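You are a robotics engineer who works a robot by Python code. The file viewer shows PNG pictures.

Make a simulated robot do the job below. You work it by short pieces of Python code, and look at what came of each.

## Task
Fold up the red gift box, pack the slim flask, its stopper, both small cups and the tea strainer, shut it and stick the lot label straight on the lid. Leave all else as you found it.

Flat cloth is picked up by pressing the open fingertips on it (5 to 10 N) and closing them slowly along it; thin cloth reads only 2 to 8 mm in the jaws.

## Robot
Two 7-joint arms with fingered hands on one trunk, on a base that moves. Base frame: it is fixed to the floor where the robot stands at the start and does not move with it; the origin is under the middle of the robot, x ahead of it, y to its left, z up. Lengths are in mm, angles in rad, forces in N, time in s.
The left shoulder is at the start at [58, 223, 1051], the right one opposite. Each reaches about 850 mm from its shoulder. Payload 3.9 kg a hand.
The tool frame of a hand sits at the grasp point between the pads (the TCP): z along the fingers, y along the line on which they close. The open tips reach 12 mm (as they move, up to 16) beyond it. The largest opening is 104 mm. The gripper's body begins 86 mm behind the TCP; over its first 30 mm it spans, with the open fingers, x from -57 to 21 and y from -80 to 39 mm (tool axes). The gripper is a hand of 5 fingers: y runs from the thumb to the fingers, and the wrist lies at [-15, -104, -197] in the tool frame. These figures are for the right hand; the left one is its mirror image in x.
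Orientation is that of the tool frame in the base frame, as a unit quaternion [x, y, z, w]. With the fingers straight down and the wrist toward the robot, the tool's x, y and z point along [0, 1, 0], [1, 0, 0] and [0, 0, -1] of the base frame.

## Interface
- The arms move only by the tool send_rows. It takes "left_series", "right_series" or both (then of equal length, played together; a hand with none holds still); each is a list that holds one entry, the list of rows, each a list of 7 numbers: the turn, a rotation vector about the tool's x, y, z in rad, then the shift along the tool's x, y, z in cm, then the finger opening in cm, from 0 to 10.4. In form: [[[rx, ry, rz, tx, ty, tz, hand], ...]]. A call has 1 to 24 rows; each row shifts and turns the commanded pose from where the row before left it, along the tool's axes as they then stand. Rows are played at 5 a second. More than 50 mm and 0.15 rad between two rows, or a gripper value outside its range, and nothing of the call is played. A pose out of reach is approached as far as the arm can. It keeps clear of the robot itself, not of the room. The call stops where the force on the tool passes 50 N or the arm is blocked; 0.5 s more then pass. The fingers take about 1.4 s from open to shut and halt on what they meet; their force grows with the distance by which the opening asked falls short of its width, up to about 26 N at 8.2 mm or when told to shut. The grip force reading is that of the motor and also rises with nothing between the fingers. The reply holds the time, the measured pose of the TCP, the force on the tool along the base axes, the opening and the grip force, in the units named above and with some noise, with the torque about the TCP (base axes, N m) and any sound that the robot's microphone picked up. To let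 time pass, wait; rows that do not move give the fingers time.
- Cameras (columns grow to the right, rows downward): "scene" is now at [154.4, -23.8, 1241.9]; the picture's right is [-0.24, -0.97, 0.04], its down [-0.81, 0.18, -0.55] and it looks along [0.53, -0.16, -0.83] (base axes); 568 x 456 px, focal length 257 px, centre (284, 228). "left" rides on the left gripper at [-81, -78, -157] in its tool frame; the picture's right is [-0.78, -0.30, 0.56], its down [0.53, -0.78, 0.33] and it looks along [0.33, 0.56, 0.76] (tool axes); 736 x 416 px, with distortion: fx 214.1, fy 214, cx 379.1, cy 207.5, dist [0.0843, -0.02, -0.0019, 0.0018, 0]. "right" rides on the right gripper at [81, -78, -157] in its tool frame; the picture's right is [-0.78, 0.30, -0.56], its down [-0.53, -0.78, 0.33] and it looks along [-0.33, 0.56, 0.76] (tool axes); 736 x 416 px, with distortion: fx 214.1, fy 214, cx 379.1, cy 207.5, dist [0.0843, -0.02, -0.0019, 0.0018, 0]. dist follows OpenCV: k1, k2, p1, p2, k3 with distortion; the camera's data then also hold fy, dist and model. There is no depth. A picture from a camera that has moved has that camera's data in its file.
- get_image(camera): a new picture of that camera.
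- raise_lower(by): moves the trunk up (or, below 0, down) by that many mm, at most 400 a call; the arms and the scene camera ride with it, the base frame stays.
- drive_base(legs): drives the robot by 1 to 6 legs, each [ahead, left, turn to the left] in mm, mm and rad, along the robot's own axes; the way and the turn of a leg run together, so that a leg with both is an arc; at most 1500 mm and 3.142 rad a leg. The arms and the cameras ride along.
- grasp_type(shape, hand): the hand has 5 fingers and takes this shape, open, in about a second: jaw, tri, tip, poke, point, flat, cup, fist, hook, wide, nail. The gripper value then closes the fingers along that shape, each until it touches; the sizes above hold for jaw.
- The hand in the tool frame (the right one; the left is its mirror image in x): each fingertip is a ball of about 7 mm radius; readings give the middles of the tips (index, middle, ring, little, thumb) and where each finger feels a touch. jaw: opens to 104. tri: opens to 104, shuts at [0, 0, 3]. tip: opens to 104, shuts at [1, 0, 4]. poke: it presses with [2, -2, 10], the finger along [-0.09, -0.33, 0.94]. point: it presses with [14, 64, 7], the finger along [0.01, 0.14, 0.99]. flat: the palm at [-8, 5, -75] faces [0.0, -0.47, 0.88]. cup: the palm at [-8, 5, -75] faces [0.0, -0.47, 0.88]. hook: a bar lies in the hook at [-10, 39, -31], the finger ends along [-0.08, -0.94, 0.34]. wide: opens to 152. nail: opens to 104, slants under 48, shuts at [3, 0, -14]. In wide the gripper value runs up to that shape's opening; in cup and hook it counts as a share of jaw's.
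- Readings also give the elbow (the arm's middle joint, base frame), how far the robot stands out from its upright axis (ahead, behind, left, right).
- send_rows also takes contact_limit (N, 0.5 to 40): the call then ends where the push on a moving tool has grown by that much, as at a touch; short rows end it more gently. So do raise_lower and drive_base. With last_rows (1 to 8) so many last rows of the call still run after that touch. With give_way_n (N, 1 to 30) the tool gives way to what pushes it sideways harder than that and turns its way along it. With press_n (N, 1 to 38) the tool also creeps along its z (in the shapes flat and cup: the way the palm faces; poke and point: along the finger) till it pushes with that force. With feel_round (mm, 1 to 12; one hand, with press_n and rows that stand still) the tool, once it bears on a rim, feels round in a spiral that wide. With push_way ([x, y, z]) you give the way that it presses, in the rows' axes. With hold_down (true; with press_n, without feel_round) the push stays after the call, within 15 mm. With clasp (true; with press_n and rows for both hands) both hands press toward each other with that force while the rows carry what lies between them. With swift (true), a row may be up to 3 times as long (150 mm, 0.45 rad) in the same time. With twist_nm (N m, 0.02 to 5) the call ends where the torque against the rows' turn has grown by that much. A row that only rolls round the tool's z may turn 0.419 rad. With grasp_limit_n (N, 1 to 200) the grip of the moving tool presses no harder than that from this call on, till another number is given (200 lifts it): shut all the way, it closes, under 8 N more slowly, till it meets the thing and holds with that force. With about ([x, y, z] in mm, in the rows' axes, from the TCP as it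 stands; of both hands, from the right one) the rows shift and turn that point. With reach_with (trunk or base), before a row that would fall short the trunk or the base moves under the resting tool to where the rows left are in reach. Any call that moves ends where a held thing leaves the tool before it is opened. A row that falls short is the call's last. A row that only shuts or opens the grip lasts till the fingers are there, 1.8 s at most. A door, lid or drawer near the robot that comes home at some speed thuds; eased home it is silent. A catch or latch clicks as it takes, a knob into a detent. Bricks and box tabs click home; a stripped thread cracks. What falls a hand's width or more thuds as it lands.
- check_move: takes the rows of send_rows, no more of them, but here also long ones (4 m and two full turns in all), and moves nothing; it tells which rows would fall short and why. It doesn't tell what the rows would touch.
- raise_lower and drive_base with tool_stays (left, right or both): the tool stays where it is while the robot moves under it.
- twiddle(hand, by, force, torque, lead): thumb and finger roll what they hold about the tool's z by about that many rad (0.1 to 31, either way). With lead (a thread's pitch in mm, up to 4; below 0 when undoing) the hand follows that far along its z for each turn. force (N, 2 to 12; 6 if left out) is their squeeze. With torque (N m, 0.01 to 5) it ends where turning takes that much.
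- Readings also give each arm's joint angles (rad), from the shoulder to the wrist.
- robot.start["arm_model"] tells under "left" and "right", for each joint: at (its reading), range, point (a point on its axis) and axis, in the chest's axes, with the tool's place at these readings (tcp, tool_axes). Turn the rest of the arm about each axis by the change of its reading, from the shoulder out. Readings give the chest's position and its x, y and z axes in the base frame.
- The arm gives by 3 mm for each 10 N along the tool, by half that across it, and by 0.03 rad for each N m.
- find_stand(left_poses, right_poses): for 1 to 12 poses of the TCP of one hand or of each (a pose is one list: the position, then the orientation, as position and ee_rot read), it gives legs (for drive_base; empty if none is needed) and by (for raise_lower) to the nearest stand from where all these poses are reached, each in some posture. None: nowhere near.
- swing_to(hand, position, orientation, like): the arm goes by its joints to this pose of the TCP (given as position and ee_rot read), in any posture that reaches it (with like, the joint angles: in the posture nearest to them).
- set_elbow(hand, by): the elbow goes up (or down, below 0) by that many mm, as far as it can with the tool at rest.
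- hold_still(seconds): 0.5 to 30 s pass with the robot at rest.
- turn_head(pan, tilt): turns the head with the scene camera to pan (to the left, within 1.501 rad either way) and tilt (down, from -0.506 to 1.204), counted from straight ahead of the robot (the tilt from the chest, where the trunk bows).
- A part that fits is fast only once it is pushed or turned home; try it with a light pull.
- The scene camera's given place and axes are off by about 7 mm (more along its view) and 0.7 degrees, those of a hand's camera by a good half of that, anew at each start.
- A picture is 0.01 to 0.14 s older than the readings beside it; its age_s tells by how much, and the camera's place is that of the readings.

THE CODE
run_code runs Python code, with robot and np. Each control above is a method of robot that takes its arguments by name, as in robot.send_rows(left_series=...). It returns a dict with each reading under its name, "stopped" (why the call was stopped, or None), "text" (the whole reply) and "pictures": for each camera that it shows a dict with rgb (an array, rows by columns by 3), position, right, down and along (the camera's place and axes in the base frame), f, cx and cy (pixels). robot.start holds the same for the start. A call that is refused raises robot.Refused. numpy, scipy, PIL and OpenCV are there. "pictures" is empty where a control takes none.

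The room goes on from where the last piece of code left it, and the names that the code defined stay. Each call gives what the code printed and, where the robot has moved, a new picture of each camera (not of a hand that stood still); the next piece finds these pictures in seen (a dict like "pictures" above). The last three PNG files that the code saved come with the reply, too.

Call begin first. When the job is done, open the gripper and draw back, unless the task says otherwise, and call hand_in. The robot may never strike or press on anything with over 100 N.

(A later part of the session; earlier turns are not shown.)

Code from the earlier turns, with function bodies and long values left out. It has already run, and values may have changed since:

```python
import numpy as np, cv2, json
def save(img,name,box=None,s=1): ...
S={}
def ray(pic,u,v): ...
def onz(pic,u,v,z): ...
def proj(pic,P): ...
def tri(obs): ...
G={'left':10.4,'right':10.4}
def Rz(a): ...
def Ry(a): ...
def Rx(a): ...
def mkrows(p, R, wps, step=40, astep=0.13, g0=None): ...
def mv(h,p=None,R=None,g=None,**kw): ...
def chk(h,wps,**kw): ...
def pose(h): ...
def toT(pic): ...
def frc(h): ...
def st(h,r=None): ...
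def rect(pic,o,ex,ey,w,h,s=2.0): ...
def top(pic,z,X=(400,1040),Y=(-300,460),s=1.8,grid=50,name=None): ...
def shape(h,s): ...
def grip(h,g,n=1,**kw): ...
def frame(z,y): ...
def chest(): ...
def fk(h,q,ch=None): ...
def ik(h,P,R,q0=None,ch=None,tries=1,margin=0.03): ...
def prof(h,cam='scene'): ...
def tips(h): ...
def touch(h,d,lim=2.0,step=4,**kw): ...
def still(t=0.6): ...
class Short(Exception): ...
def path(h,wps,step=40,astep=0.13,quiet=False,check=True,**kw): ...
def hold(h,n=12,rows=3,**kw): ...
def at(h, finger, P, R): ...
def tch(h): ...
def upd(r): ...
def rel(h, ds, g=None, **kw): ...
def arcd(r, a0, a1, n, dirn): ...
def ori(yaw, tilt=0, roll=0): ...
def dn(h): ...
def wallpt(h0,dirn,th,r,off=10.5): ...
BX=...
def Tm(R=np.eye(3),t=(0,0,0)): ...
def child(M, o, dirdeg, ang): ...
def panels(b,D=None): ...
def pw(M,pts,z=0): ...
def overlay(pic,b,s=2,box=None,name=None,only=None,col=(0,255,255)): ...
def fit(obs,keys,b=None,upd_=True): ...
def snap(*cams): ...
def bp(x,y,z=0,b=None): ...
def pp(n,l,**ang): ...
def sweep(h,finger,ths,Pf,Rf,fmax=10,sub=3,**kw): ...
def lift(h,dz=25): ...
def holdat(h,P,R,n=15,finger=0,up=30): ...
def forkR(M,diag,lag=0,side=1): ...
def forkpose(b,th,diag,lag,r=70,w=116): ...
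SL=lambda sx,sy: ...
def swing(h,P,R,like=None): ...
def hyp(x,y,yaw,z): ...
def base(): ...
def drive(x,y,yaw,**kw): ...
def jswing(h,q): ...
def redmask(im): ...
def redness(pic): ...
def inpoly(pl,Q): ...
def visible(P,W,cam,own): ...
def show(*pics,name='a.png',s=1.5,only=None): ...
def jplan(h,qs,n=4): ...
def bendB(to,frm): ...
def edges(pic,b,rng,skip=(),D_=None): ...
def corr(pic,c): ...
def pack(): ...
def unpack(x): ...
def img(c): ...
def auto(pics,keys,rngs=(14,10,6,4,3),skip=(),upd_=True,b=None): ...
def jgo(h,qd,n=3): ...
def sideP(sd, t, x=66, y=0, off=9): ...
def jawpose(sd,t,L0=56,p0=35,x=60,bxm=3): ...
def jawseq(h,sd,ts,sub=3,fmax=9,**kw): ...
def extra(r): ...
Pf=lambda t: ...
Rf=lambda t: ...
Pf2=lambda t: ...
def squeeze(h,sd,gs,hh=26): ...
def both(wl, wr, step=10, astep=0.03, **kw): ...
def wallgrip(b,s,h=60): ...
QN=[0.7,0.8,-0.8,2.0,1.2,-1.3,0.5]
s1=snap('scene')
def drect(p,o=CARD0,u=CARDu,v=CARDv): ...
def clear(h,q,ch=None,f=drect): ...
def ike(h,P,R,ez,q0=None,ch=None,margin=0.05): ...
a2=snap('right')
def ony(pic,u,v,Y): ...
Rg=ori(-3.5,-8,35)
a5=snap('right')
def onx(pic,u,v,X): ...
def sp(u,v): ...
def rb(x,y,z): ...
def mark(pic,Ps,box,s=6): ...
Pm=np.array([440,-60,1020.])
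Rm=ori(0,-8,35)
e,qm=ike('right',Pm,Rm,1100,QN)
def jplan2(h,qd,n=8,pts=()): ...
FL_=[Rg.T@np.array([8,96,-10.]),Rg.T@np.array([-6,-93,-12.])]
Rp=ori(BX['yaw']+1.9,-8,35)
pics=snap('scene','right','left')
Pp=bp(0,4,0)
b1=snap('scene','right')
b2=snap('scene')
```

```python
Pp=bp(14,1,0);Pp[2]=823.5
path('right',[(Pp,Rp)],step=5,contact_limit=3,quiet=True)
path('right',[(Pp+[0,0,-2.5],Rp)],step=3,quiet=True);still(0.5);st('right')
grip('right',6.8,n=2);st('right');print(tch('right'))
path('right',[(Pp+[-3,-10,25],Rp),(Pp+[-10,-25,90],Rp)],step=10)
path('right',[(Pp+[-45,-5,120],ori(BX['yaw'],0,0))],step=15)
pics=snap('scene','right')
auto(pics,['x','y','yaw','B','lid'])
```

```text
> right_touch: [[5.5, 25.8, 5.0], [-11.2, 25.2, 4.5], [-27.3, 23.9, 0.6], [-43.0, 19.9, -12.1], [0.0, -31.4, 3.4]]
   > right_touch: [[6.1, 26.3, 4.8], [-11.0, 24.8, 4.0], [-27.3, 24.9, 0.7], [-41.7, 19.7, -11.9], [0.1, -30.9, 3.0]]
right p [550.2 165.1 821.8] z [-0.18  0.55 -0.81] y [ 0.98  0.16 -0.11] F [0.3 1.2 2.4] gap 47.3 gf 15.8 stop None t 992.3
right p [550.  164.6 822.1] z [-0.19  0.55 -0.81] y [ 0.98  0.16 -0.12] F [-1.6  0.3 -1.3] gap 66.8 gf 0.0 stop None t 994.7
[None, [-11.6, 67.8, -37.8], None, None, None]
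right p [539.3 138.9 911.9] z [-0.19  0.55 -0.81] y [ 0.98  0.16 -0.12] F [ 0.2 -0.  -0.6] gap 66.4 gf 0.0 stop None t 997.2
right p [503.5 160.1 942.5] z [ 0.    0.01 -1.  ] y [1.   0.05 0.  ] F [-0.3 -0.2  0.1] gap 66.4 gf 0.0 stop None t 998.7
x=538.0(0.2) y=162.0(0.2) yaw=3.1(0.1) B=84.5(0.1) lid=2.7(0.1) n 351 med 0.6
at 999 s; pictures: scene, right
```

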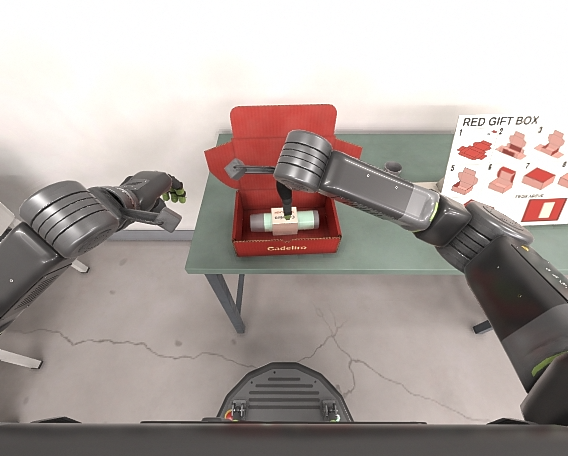

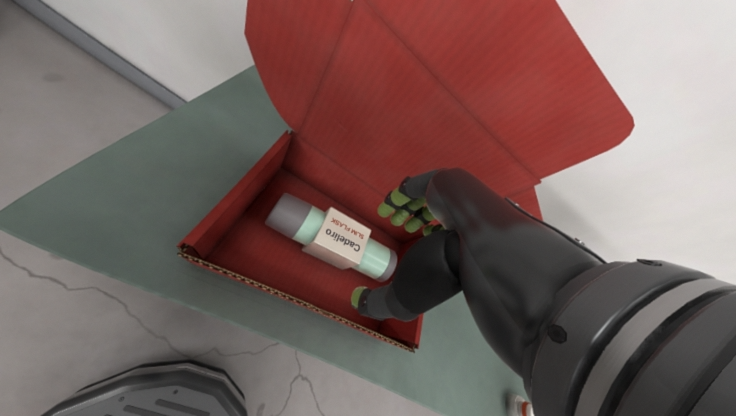

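```python
def tob(P):
    M=panels(BX)['base'][0];return (np.array(P,float)-M[:3,3])@M[:3,:3]
print([tob(onz(pics[1],u,v,838)).round(0).tolist() for u,v in((331,207),(371,231),(360,267),(313,245))])
R0=ori(BX['yaw'],0,0)
grip('right',0,n=3,grasp_limit_n=10)
print(np.round(S['right_fingertips'],0))
```

```text
[[36.0, 37.0, 56.0], [37.0, -32.0, 56.0], [-20.0, -35.0, 56.0], [-23.0, 35.0, 56.0]]
[[  6.   3.   4.]
 [-11.   3.   3.]
 [-26.   3.   1.]
 [-42.  44. -13.]
 [  0.  -7.   3.]]
at 1002 s; pictures: scene, right
```

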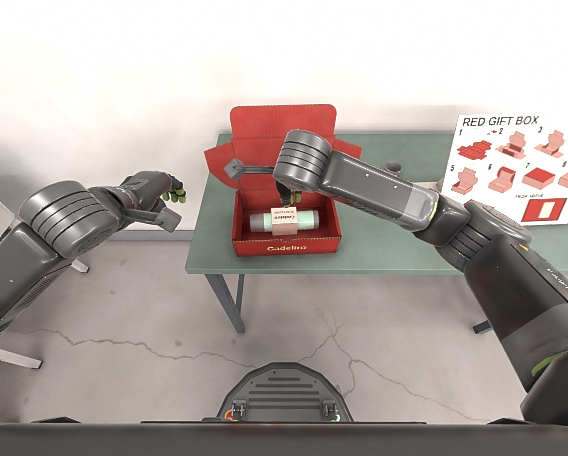

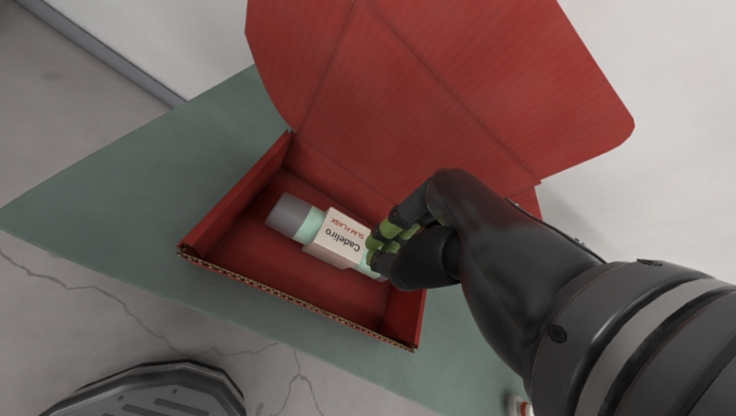

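```python
grip('right',3,n=1,grasp_limit_n=200);grip('right',0,n=3);print(np.round(S['right_fingertips'],0).tolist())
def bq(x,y,z): 
    P=bp(x,y,0);P[2]=783+z;return P
path('right',[(bq(-39,10,85),R0)],step=20,quiet=True)
path('right',[(bq(-39,10,49),R0)],step=6,contact_limit=2.5)
path('right',[(bq(-25,10,44),R0),(bq(-8,10,42),R0)],step=4,contact_limit=3)
pics=snap('scene','right');auto(pics,['x','y','yaw'])
```

```text
[[7.0, 3.0, 3.0], [-11.0, 2.0, 3.0], [-28.0, 4.0, 0.0], [-44.0, 6.0, -12.0], [-0.0, -0.0, 1.0]]
   > right_touch: [-, [-11.0, 20.6, 0.0], -, -, -]
right p [498.1 168.6 839.9] z [-0. -0. -1.] y [ 1.    0.06 -0.  ] F [-1.3  0.3  0.9] gap 0.0 gf 25.8 stop stopped in row 7 (right hand): the force on the tool changed by as much as was asked; the commanded pose now lies on the row's line, as far along as the tool got t 1008.9
right p [499.  168.5 839.3] z [-0. -0. -1.] y [ 1.    0.06 -0.  ] F [ 0.5  0.5 -0.2] gap 0.0 gf 25.8 stop stopped in row 2 (right hand): the force on the tool changed by as much as was asked; the commanded pose now lies on the row's line, as far along as the tool got t 1009.9
x=536.3(0.1) y=162.0(0.2) yaw=2.9(0.1) n 370 med 0.6
at 1010 s; pictures: scene, right
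```

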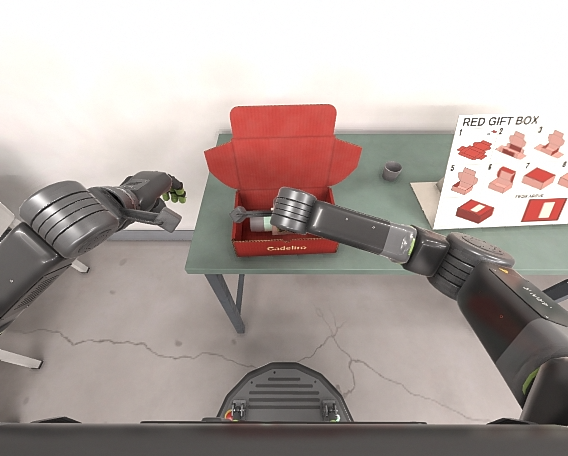

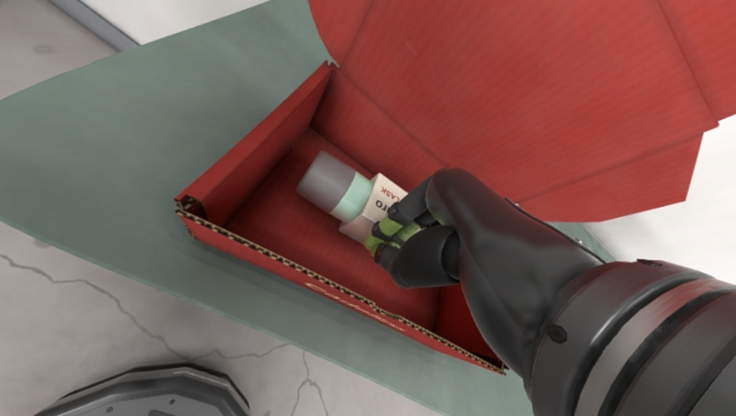

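```python
path('right',[(bq(-39,10,115),R0)],step=20,quiet=True)
shape('right','poke');print(np.round(S['right_fingertips'],0).tolist(),G)
R9=ori(BX['yaw']+90,10,0)
path('right',[(at('right',0,bq(-36,1,105),R9),R9)],step=20)
path('right',[(at('right',0,bq(-36,1,45),R9),R9)],step=6,contact_limit=2.5)
print(tob(tips('right')).round(0).tolist())
path('right',[(at('right',0,bq(-8,1,45),R9),R9)],step=5,contact_limit=3)
pics=snap('scene','right');auto(pics,['x','y','yaw'])
```

```text
[[2.0, 4.0, 3.0], [-9.0, -4.0, -45.0], [-26.0, -6.0, -50.0], [-38.0, -8.0, -57.0], [12.0, 1.0, -39.0]] {'left': 4.0, 'right': 10.4}
right p [502.1 155.2 891.3] z [-0.01  0.18 -0.98] y [-0.05  0.98  0.18] F [-0.  -1.5 -0.5] gap 0.0 gf 0.1 stop None t 1016.4
right p [502.6 161.  830.5] z [-0.01  0.17 -0.99] y [-0.05  0.98  0.17] F [ 0.1 -0.7  0.2] gap 0.0 gf 0.0 stop None t 1019.2
[[-36.0, 2.0, 46.0], [-25.0, -11.0, 94.0], [-9.0, -15.0, 103.0], [4.0, -18.0, 109.0], [-40.0, -9.0, 89.0]]
   > right_touch: [[-2.6, 0.9, 1.9], -, -, -, -]
right p [530.9 162.2 830.4] z [-0.01  0.18 -0.98] y [-0.05  0.98  0.18] F [-2.2 -1.   0.1] gap 0.0 gf 0.1 stop None t 1021.0
x=538.0(0.2) y=162.1(0.3) yaw=3.0(0.1) n 347 med 0.5
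at 1021 s; pictures: scene, right
```

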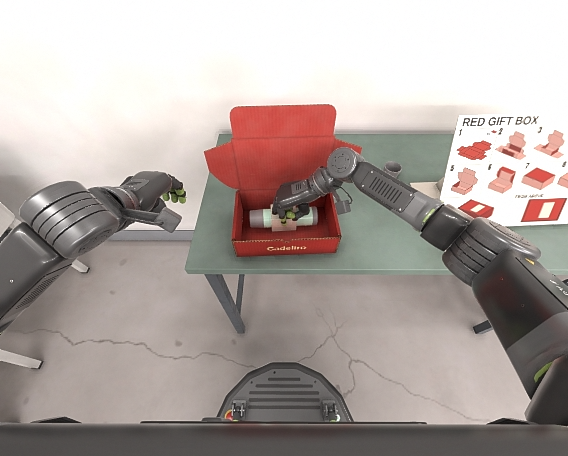

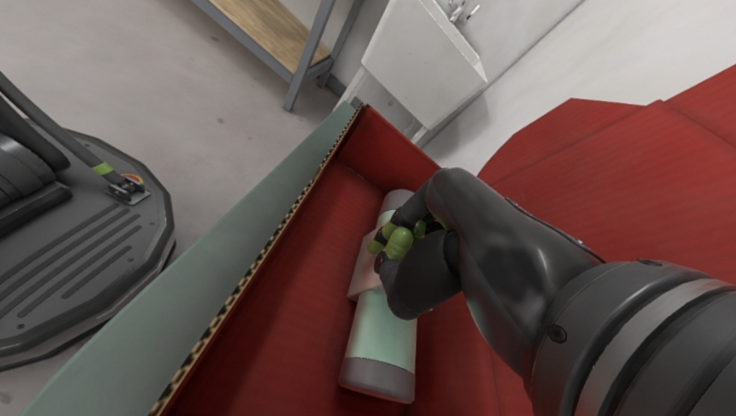

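```python
path('right',[(at('right',0,bq(-15,1,45),R9),R9),(at('right',0,bq(-19,1,22),R9),R9)],step=6,quiet=True)
path('right',[(at('right',0,bq(5,1,22),R9),R9)],step=5,contact_limit=4)
pics=snap('scene','right');auto(pics,['x','y','yaw'],upd_=False)
path('right',[(at('right',0,bq(14,1,22),R9),R9)],step=3,contact_limit=4)
pics=snap('scene','right');auto(pics,['x','y','yaw']);save(pics[0]['rgb'],'a.png',box=(200,130,400,270),s=5)
```

```text
> right_touch: [-, [-12.9, 0.8, -27.2], -, -, -]
   > right_touch: [-, [-16.5, 10.4, -27.0], -, -, -]
right p [526.7 161.6 810.8] z [ 0.    0.18 -0.98] y [-0.04  0.98  0.18] F [-1.  -0.5  0.8] gap 0.0 gf 0.1 stop stopped in row 3 (right hand): the force on the tool changed by as much as was asked; the commanded pose now lies on the row's line, as far along as the tool got t 1023.6
x=538.2(0.2) y=163.2(0.3) yaw=2.6(0.1) n 335 med 0.6
   > right_touch: [-, [-18.5, 31.1, -24.8], [-26.2, -3.8, -32.0], -, -]
right p [552.3 164.6 808.7] z [-0.    0.18 -0.98] y [-0.05  0.98  0.18] F [-1.  -0.2  2.7] gap 0.0 gf 0.0 stop stopped in row 10 (right hand): the force on the tool changed by as much as was asked; the commanded pose now lies on the row's line, as far along as the tool got t 1026.3
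x=546.3(0.3) y=164.7(0.3) yaw=2.1(0.1) n 323 med 0.5
at 1026 s; pictures: scene, right, a.png
```

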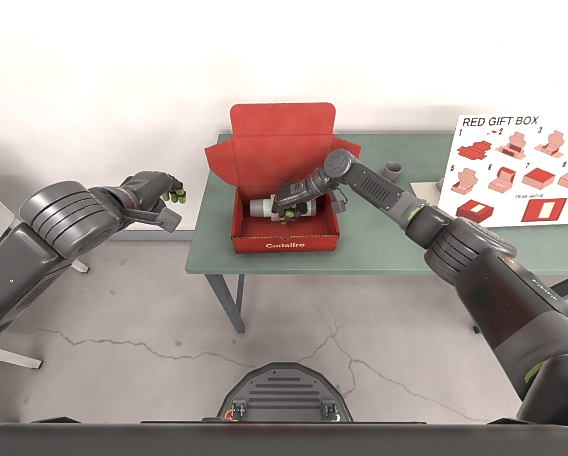

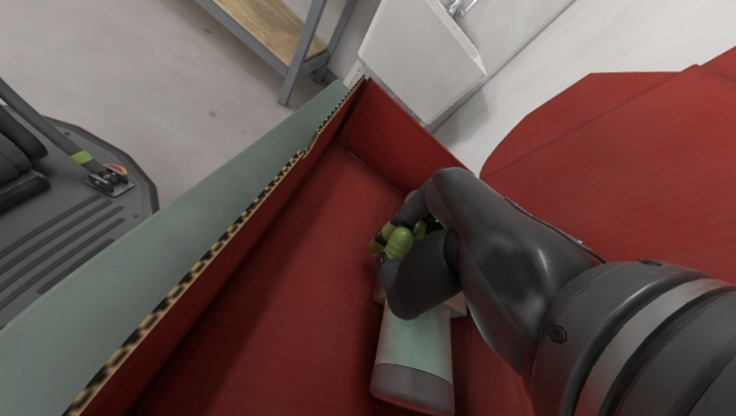

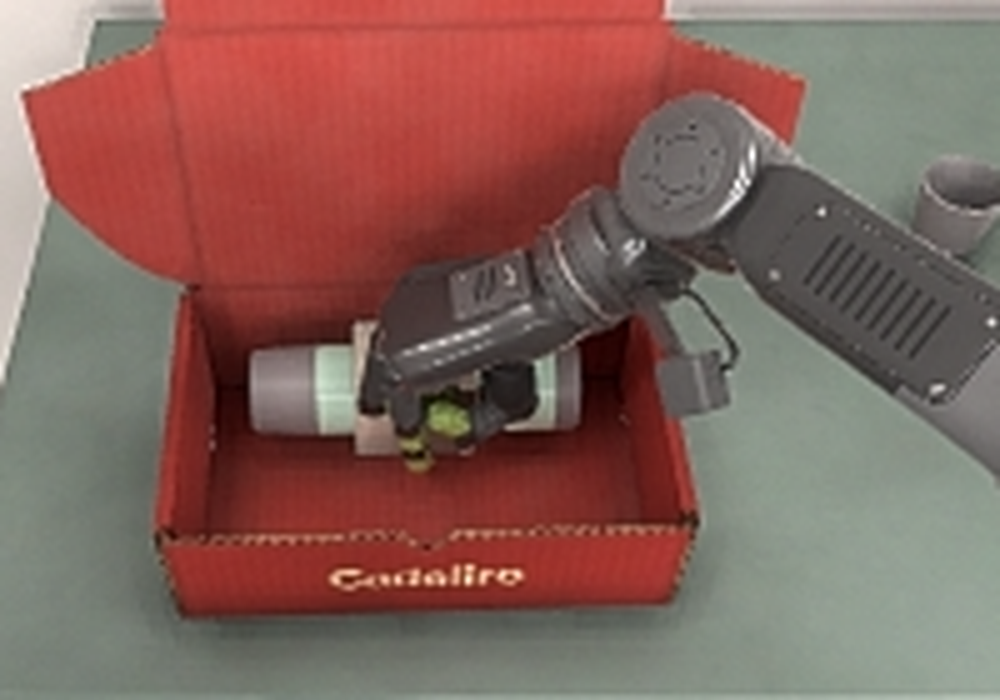

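```python
p,_=pose('right')
path('right',[(p+[-6,0,8],R9),(p+[-40,0,130],R9)],step=15,quiet=True)
path('right',[(bq(-50,-10,160),R0)],step=25)
pics=snap('scene','right');auto(pics,['x','y','yaw','B','lid'])
im=top(pics[1],838,X=(450,660),Y=(20,310),s=4,grid=0);save(im,'a.png')
```

```text
right p [496.1 153.5 943.4] z [ 0.01 -0.   -1.  ] y [1.   0.05 0.01] F [-0.  -1.2  0.6] gap 0.0 gf 0.2 stop None t 1031.9
x=544.8(0.1) y=164.1(0.2) yaw=2.1(0.1) B=85.3(0.1) lid=0.8(0.2) n 426 med 0.5
at 1032 s; pictures: scene, right, a.png
```

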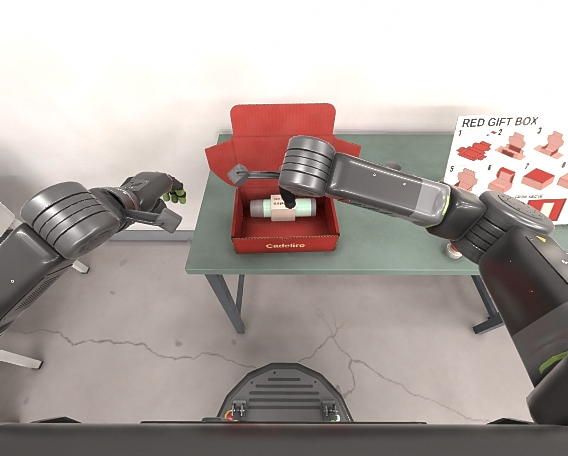

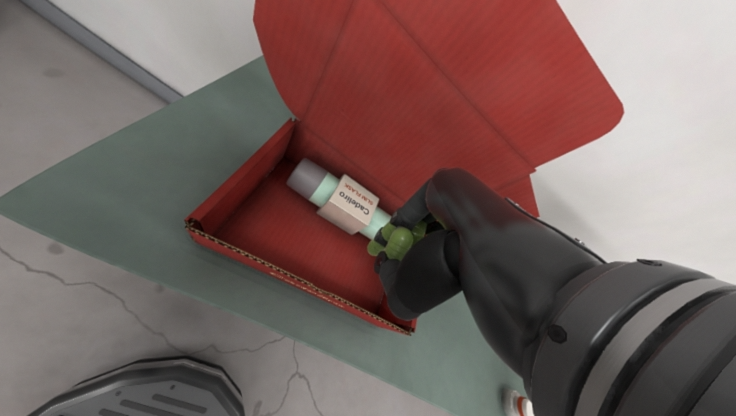

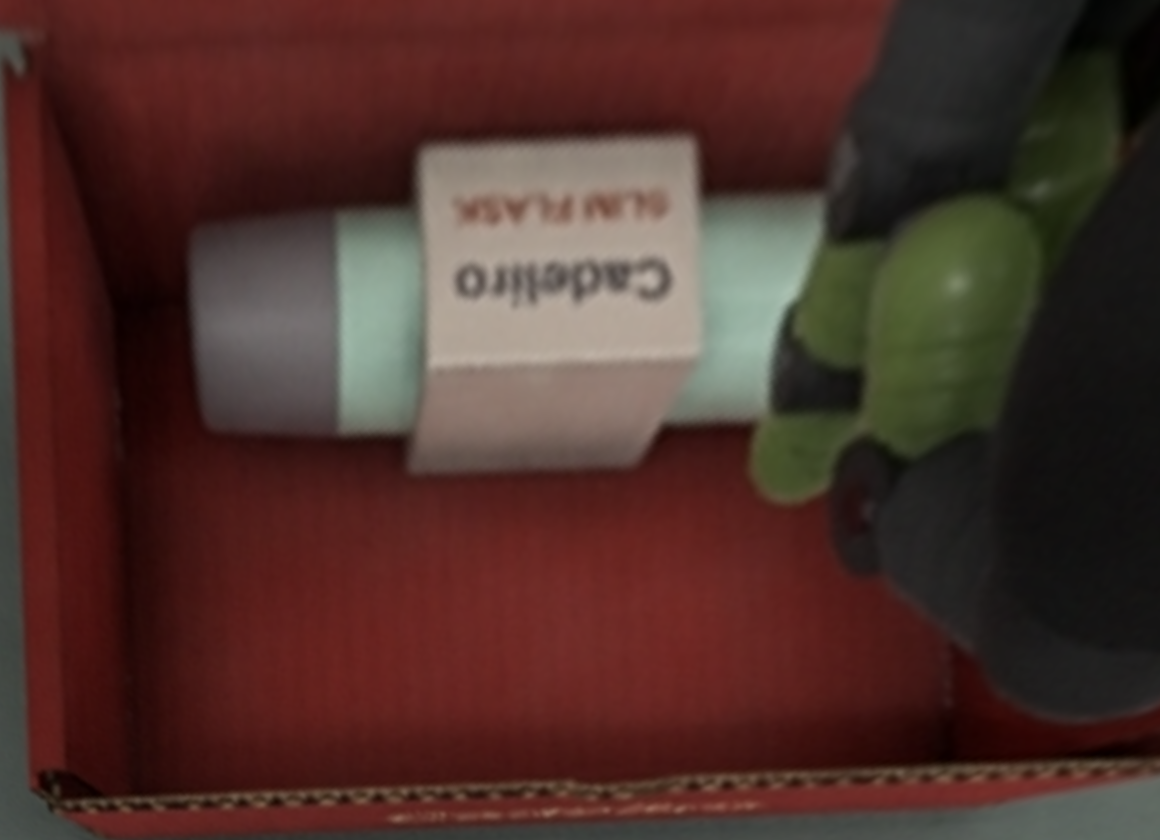

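```python
shape('right','jaw');grip('right',8,n=1)
Rs=ori(0,0,0)
path('right',[(np.array([450,-150,960.]),Rs),(np.array([440,-330,920.]),Rs)],step=35)
c1=snap('scene','right')
path('right',[(np.array([455,-385,850.]),ori(10,0,0))],step=25)
c2=snap('scene','right')
def crop(pic,P,w=60,s=7):
    u,v=np.atleast_2d(proj(pic,np.array([P],float)))[0];u0,v0=int(u-w),int(v-w)
    a=np.pad(pic['rgb'],((200,200),(200,200),(0,0)))[v0+200:v0+200+2*w,u0+200:u0+200+2*w]
    print('crop origin',u0,v0,'scale',s)
    return cv2.resize(np.ascontiguousarray(a),None,fx=s,fy=s,interpolation=cv2.INTER_CUBIC)
save(np.hstack([crop(c1[1],[470,-292,805]),crop(c2[1],[470,-292,805])]),'a.png')
```

```text
right p [ 439.7 -330.3  921.1] z [ 0.  0. -1.] y [1.   0.01 0.  ] F [-0.9 -0.2  0.7] gap 80.5 gf 0.1 stop None t 1038.3
right p [ 453.9 -385.   848.8] z [-0. -0. -1.] y [ 0.99  0.17 -0.  ] F [-0.1  0.4  0.8] gap 80.5 gf 0.0 stop None t 1039.6
crop origin 256 171 scale 7
crop origin 234 127 scale 7
at 1040 s; pictures: scene, right, a.png
```

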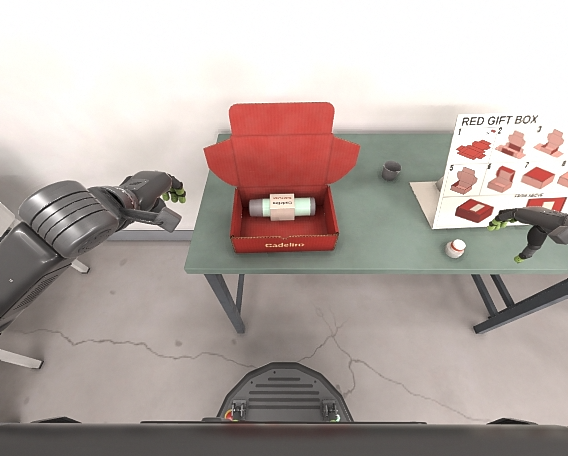

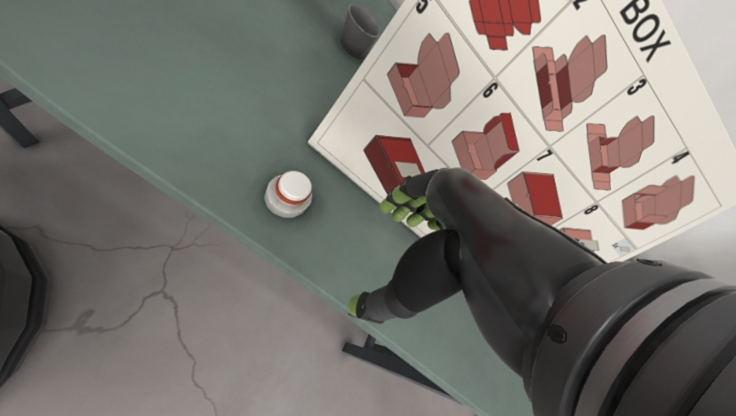

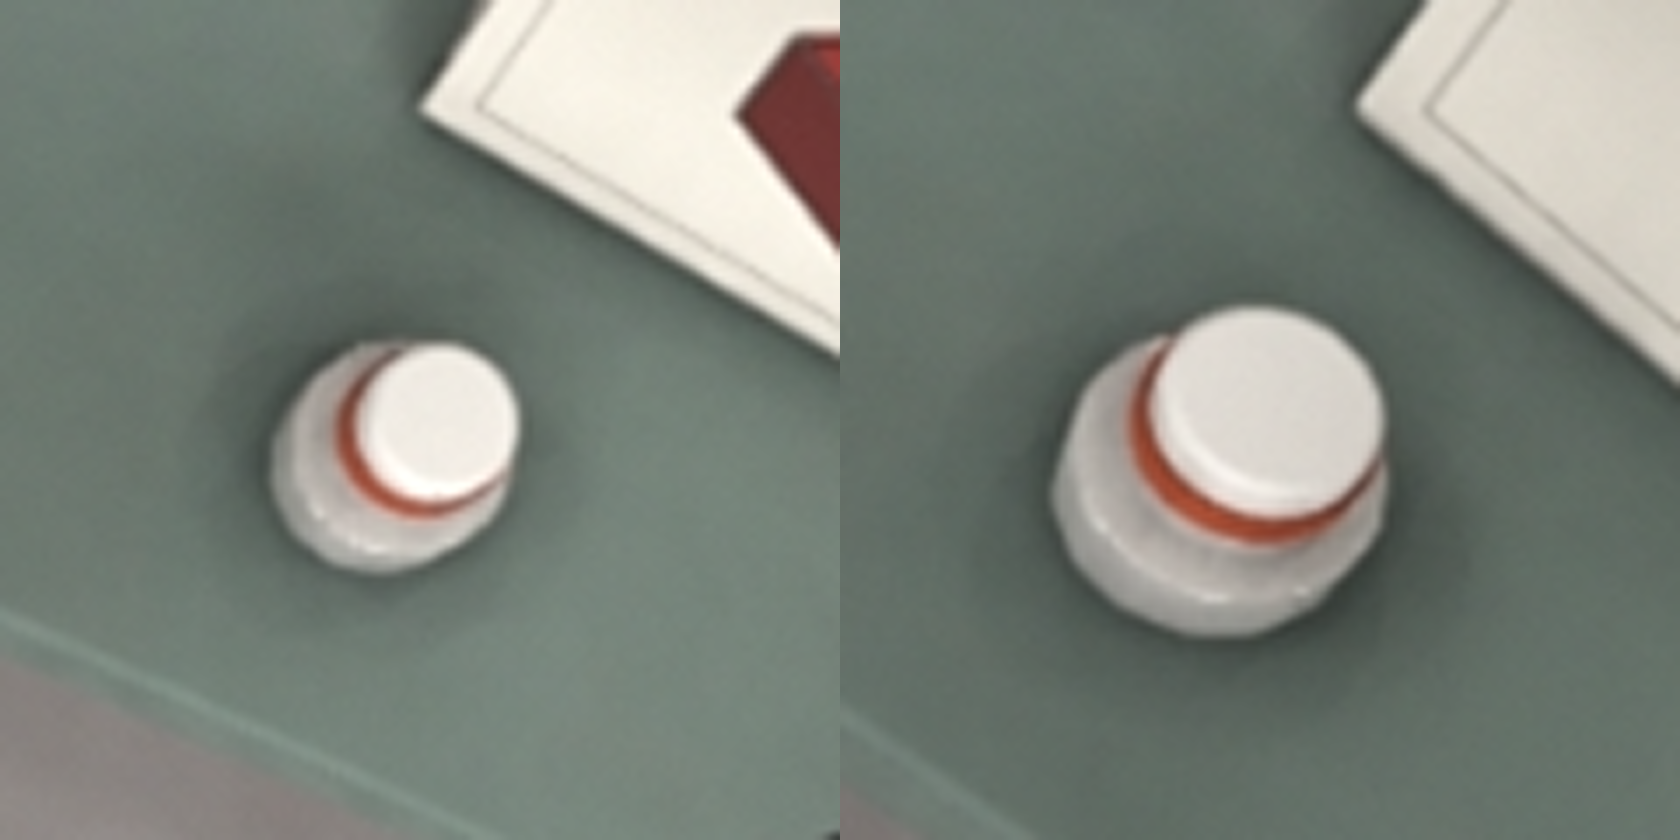

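```python
Ps,res=tri([(c1[1],256+443/7-.5,171+417/7-.5),(c2[1],234+432/7-.5,127+405/7-.5)]);print(Ps,res)
def lathe(pic,C,prof,w=45,s=8,col=(0,255,255)):
    u,v=np.atleast_2d(proj(pic,np.array([[C[0],C[1],np.mean([z for r,z in prof])]],float)))[0];u0,v0=int(u-w),int(v-w)
    a=np.pad(pic['rgb'],((200,200),(200,200),(0,0)))[v0+200:v0+200+2*w,u0+200:u0+200+2*w]
    a=cv2.resize(np.ascontiguousarray(a),None,fx=s,fy=s,interpolation=cv2.INTER_CUBIC)
    t=np.linspace(0,2*np.pi,37)
    for r,z in prof:
        for x,y in proj(pic,np.c_[C[0]+r*np.cos(t),C[1]+r*np.sin(t),np.full(37,z)]):
            cv2.circle(a,(int((x+.5-u0)*s),int((y+.5-v0)*s)),2,col,-1)
    return a
prof=[(15,Ps[2]),(22,780),(22,802)]
save(np.hstack([lathe(c1[1],Ps,prof,30,9),lathe(c2[1],Ps,prof,30,9),lathe(c2[0],Ps,prof,15,18)]),'a.png')
```

```text
[ 468.577 -291.885  814.882] [1.2, 1.2]
at 1040 s; pictures: a.png
```

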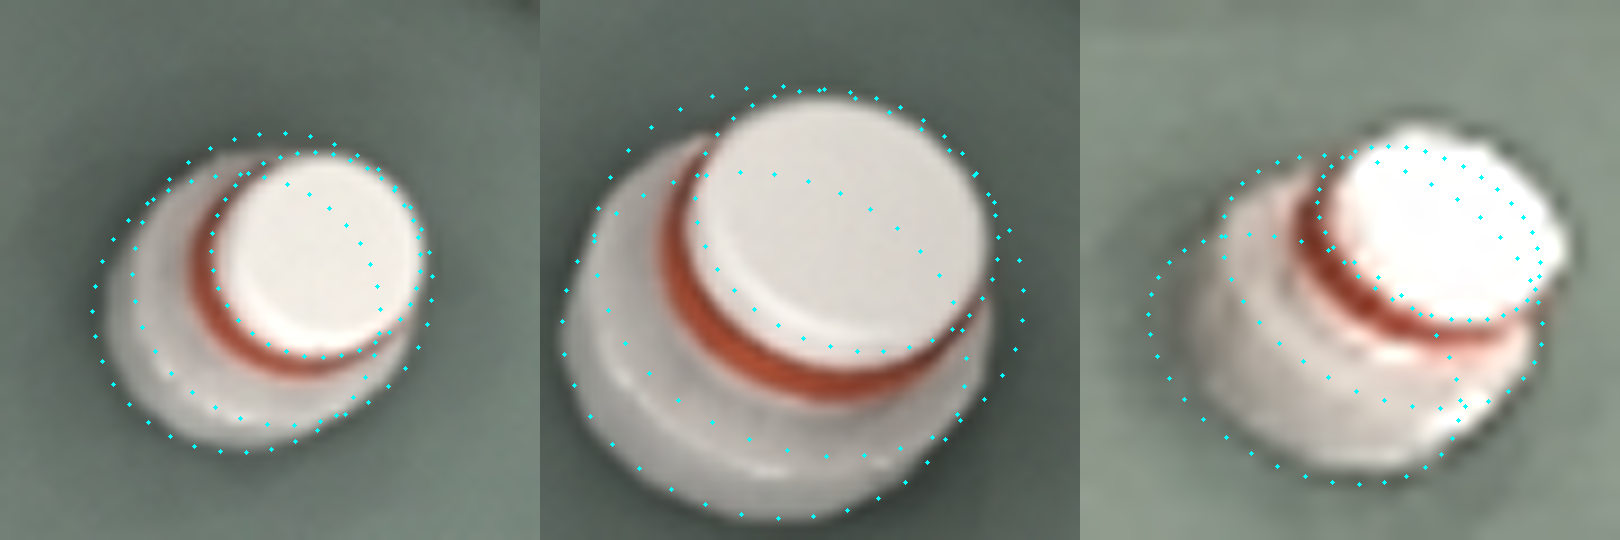

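```python
path('right',[(np.array([440,-330,930.]),ori(45,0,0))],step=30,quiet=True)
ims=[]
for sh in('tri','tip'):
    shape('right',sh)
    for g in(4.4,):
        grip('right',g,n=3,grasp_limit_n=8);print(sh,g,np.round(S['right_fingertips'],0).tolist())
    q=snap('scene','right');ims.append(np.hstack([crop(q[0],pose('right')[0]+[0,0,30],35,8),cv2.resize(q[1]['rgb'][130:370,300:540],(560,560))]))
save(np.vstack(ims),'a.png')
```

```text
tri 4.4 [[9.0, 29.0, 3.0], [-9.0, 29.0, 4.0], [-25.0, -6.0, -56.0], [-36.0, -8.0, -62.0], [1.0, -29.0, 3.0]]
crop origin 484 183 scale 8
tip 4.4 [[0.0, 29.0, 4.0], [-10.0, -4.0, -47.0], [-25.0, -6.0, -56.0], [-36.0, -8.0, -62.0], [-0.0, -30.0, 3.0]]
crop origin 484 183 scale 8
at 1047 s; pictures: scene, right, a.png
```

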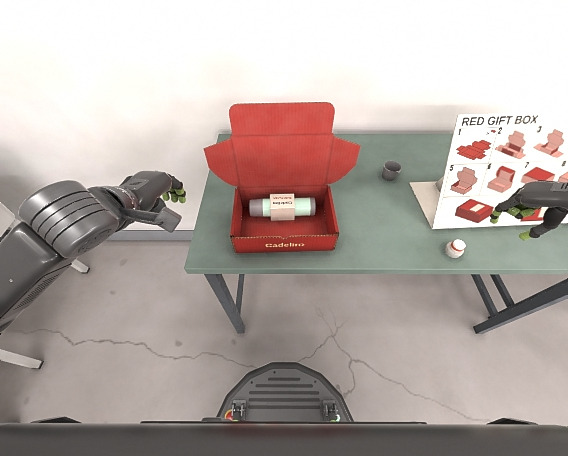

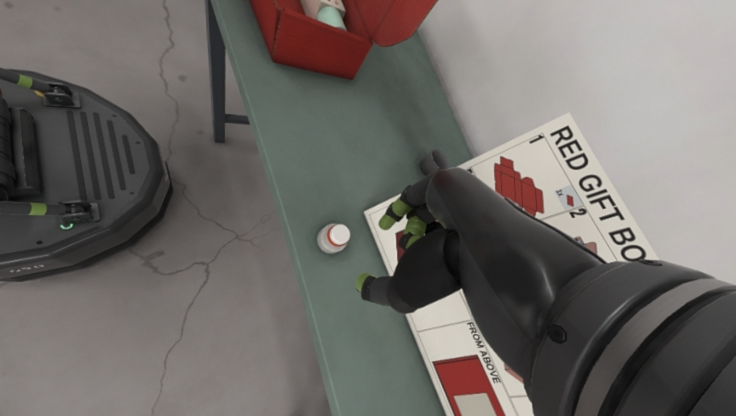

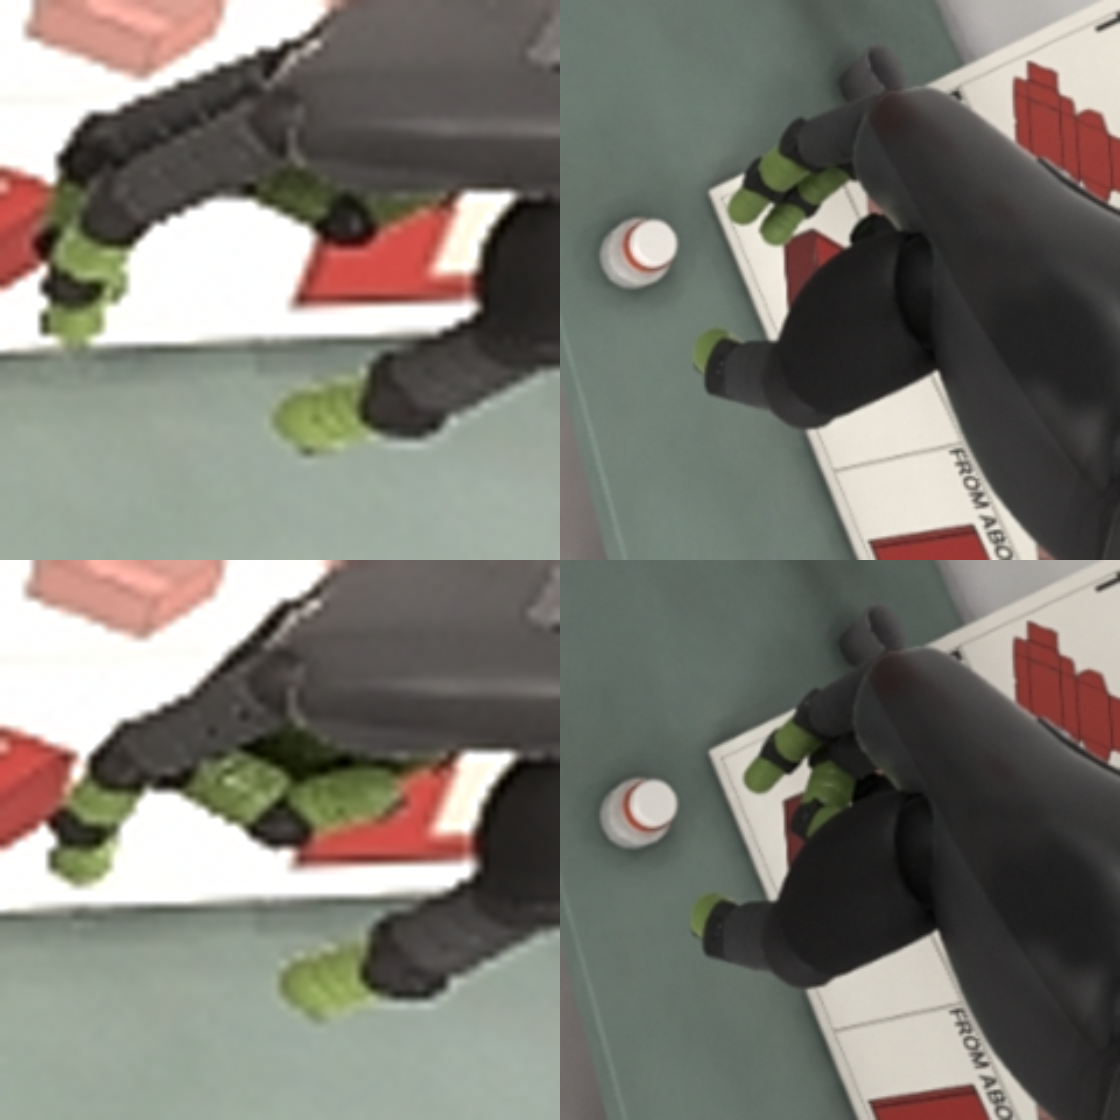

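```python
shape('right','tri');grip('right',5.5,n=2)
Rs=ori(30,0,0);Ps=np.array([468,-293,811.5])
path('right',[(Ps+[0,0,50],Rs)],step=25,quiet=True)
path('right',[(Ps+[0,0,22],Rs)],step=10,quiet=True)
c3=snap('right')
path('right',[(Ps,Rs)],step=5,contact_limit=2.5)
c4=snap('right')
save(np.hstack([lathe(c,Ps,[(15,816),(20.5,780),(20.5,799)],70,5) for c in(c3,c4)]),'a.png')
```

```text
right p [ 467.1 -290.2  812. ] z [ 0.01 -0.01 -1.  ] y [0.86 0.5  0.  ] F [ 0.1 -0.9 -0.5] gap 54.6 gf 0.0 stop None t 1054.1
at 1054 s; pictures: scene, right, a.png
```

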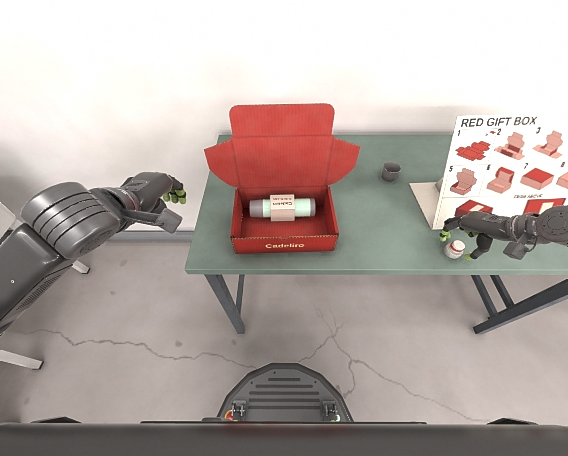

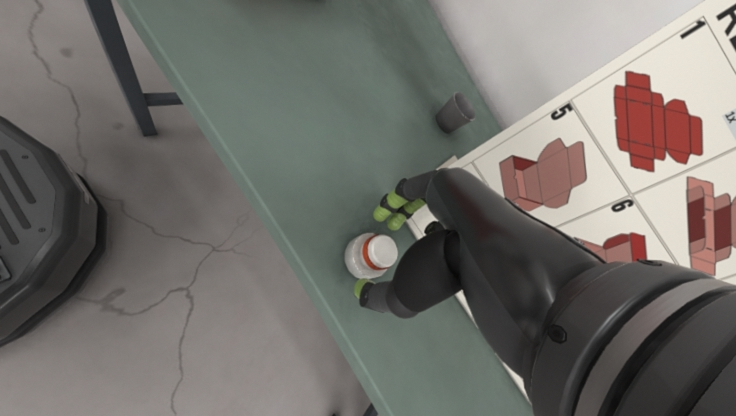

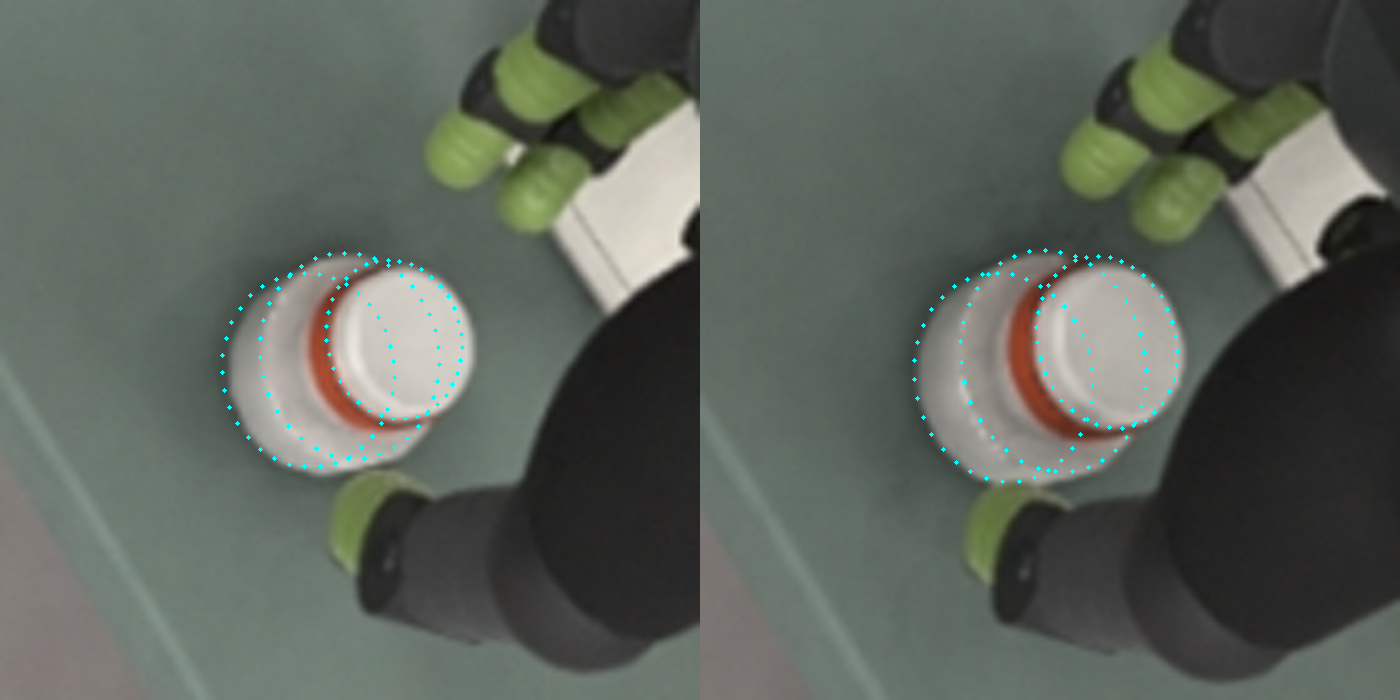

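```python
path('right',[(Ps+[0,-0.5,0],Rs)],quiet=True)
def close(h,n=8,g=0):
    grip(h,g,n=1,grasp_limit_n=n)
    for i in range(6):
        still(0.5)
        if S[h+'_gripper_force']>0.8*min(n,25): break
    st(h);print(tch(h))
close('right',8)
Pgs=pose('right')[0]
rel('right',[(0,0,8)]*4);still(0.5);st('right');print(tch('right'))
```

```text
right p [ 470.1 -294.1  811.2] z [-0.  0. -1.] y [ 0.87  0.5  -0.  ] F [-1.4 -1.1 -1. ] gap 20.6 gf 5.7 stop None t 1059.6
[[7.2, 12.3, 5.0], [-7.4, 11.5, 4.3], None, None, [-0.8, -17.2, 2.8]]
right p [ 470.9 -294.8  844.4] z [-0.  0. -1.] y [ 0.87  0.5  -0.  ] F [ 0.4 -0.4  0.3] gap 20.7 gf 5.8 stop None t 1061.3
[[7.3, 11.7, 5.0], [-6.6, 12.6, 3.7], None, None, [-0.9, -17.8, 3.4]]
at 1061 s; pictures: scene, right
```

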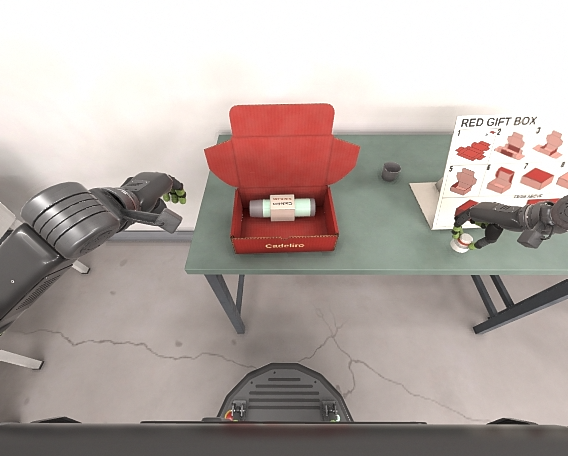

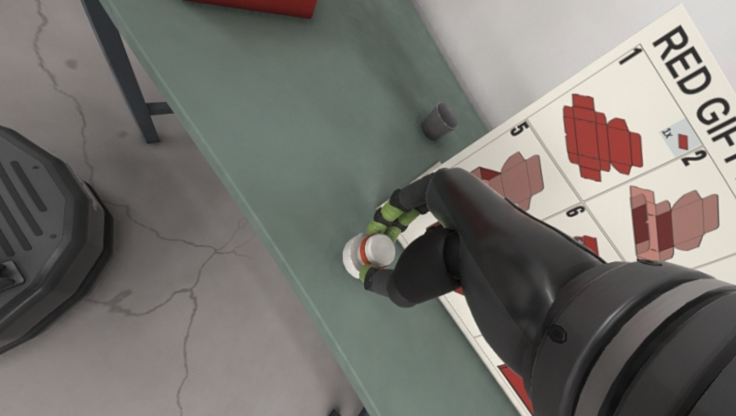

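```python
R9=ori(BX['yaw']+85,0,0)
path('right',[(np.array([450,-270,920.]),Rs),(np.array([470,-80,940.]),ori(60,0,0)),(bq(-4,-60,140),R9)],step=30)
pics=snap('scene','right');auto(pics,['x','y','yaw'])
path('right',[(bq(-4,-62,60),R9)],step=10,contact_limit=2.5)
path('right',[(bq(-4,-62,29),R9)],step=4,contact_limit=2)
print(tob(pose('right')[0]),tch('right'))
```

```text
> right_touch: [[7.3, 11.8, 4.1], [-8.2, 11.7, 3.9], -, -, [-1.2, -17.1, 3.2]]
right p [540.7 104.2 923.8] z [-0.  0. -1.] y [0.05 1.   0.  ] F [ 0.9  0.2 -0.9] gap 21.7 gf 5.7 stop None t 1065.3
x=545.8(0.2) y=164.1(0.2) yaw=2.1(0.1) n 383 med 0.5
   > right_touch: [[6.9, 11.6, 3.8], [-6.0, 12.1, 3.9], -, -, [-0.5, -17.1, 2.9]]
right p [544.8 102.  842.2] z [ 0.01 -0.   -1.  ] y [ 0.05  1.   -0.  ] F [ 0.1  0.2 -0.4] gap 21.7 gf 6.2 stop None t 1069.6
   > right_touch: [[8.2, 11.4, 4.5], [-6.7, 13.0, 3.7], -, -, [-1.0, -17.1, 3.0]]
right p [544.4 101.8 815.2] z [-0.01  0.   -1.  ] y [0.04 1.   0.  ] F [-0.1 -0.7  1.1] gap 22.1 gf 6.5 stop stopped in row 8 (right hand): the force on the tool changed by as much as was asked; the commanded pose now lies on the row's line, as far along as the tool got t 1072.0
[ -3.721 -62.188  33.7  ] [[8.2, 11.4, 4.5], [-6.7, 13.0, 3.7], None, None, [-1.0, -17.1, 3.0]]
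at 1072 s; pictures: scene, right
```

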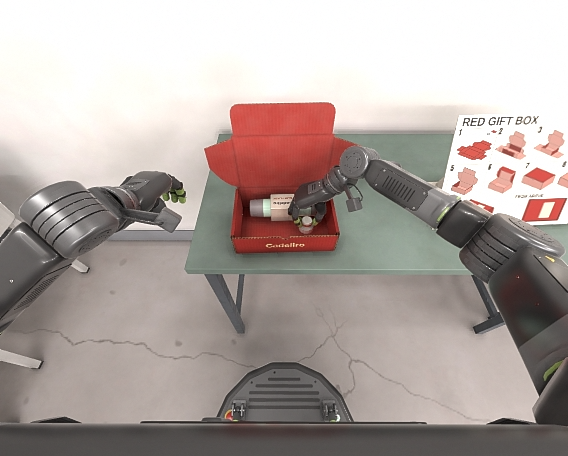

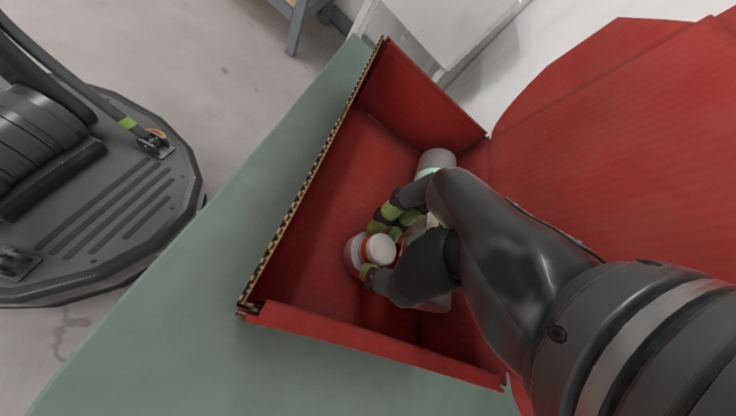

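```python
grip('right',4.0,n=3);st('right');print(tch('right'))
p,_=pose('right')
path('right',[(p+[0,0,25],R9),(p+[-10,0,130],R9)],step=12,quiet=True)
pics=snap('scene','right');auto(pics,['x','y','yaw'])
path('right',[(np.array([520,-60,960.]),ori(45,10,0))],step=30)
drive(110,30,0,tool_stays='right');st('right');st('left')
d1=snap('scene','right')
```

```text
right p [544.2 102.3 815.1] z [-0.01  0.   -1.  ] y [0.04 1.   0.  ] F [-0.3  0.2 -0.8] gap 37.7 gf 0.1 stop None t 1073.9
None
x=547.1(0.3) y=165.5(0.2) yaw=2.4(0.1) n 406 med 0.8
right p [520.6 -59.8 959.6] z [ 0.12  0.12 -0.99] y [0.7  0.7  0.17] F [-0.3  0.6 -0.5] gap 38.1 gf 0.1 stop None t 1079.0
base [108.1  29.    0.6] None
right p [520.1 -60.  960. ] z [ 0.12  0.12 -0.99] y [0.69 0.7  0.17] F [ 0.1  0.6 -0.5] gap 38.1 gf 0.1 stop None t 1082.9
left p [532.8 257.  980. ] z [ 0.26 -0.02 -0.96] y [ 0.96 -0.08  0.26] F [ 0.6 -0.3 -1. ] gap 39.0 gf 0.0 stop None t 1082.9
at 1083 s; pictures: scene, right, left
```

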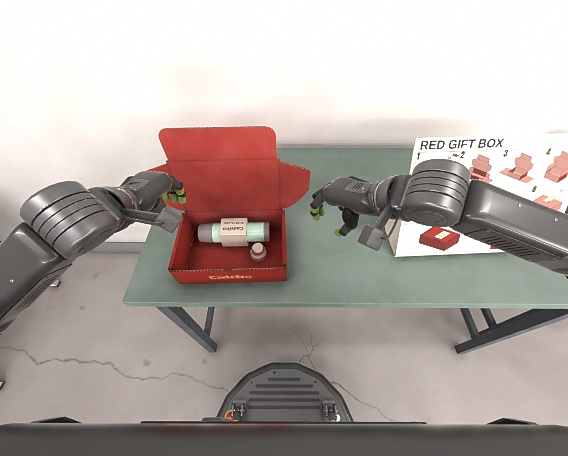

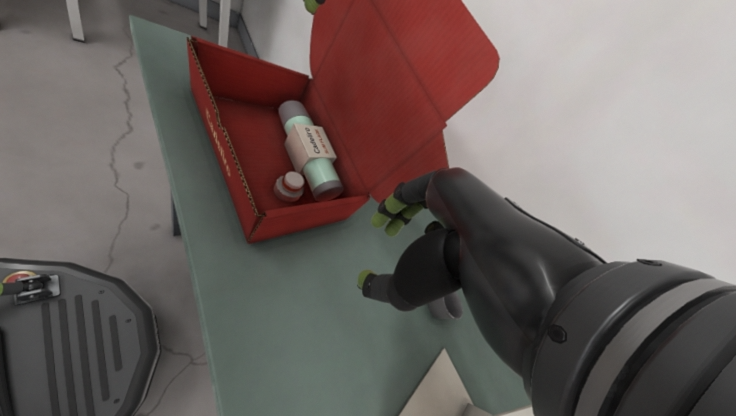

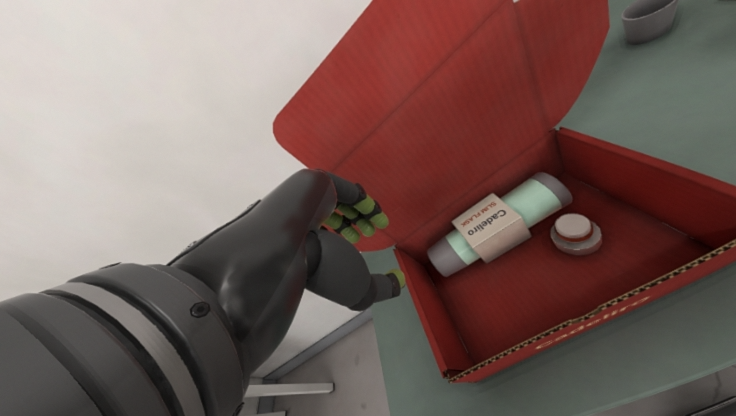

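```python
l1=snap('left')
Cc=np.array([768,-192,810.])
prof=[(28,835),(22,780)]
pp_=[a2,a5,c4,l1,c2[0],s1]
ims=[lathe(p,Cc,prof,35 if 'dist' in p else 17.5,8 if 'dist' in p else 16) for p in pp_[:4]]+[lathe(p,Cc,prof,20,14) for p in pp_[4:]]
save(np.vstack([np.hstack(ims[:3]),np.hstack(ims[3:])]),'a.png')
```

```text
at 1083 s; pictures: a.png
```

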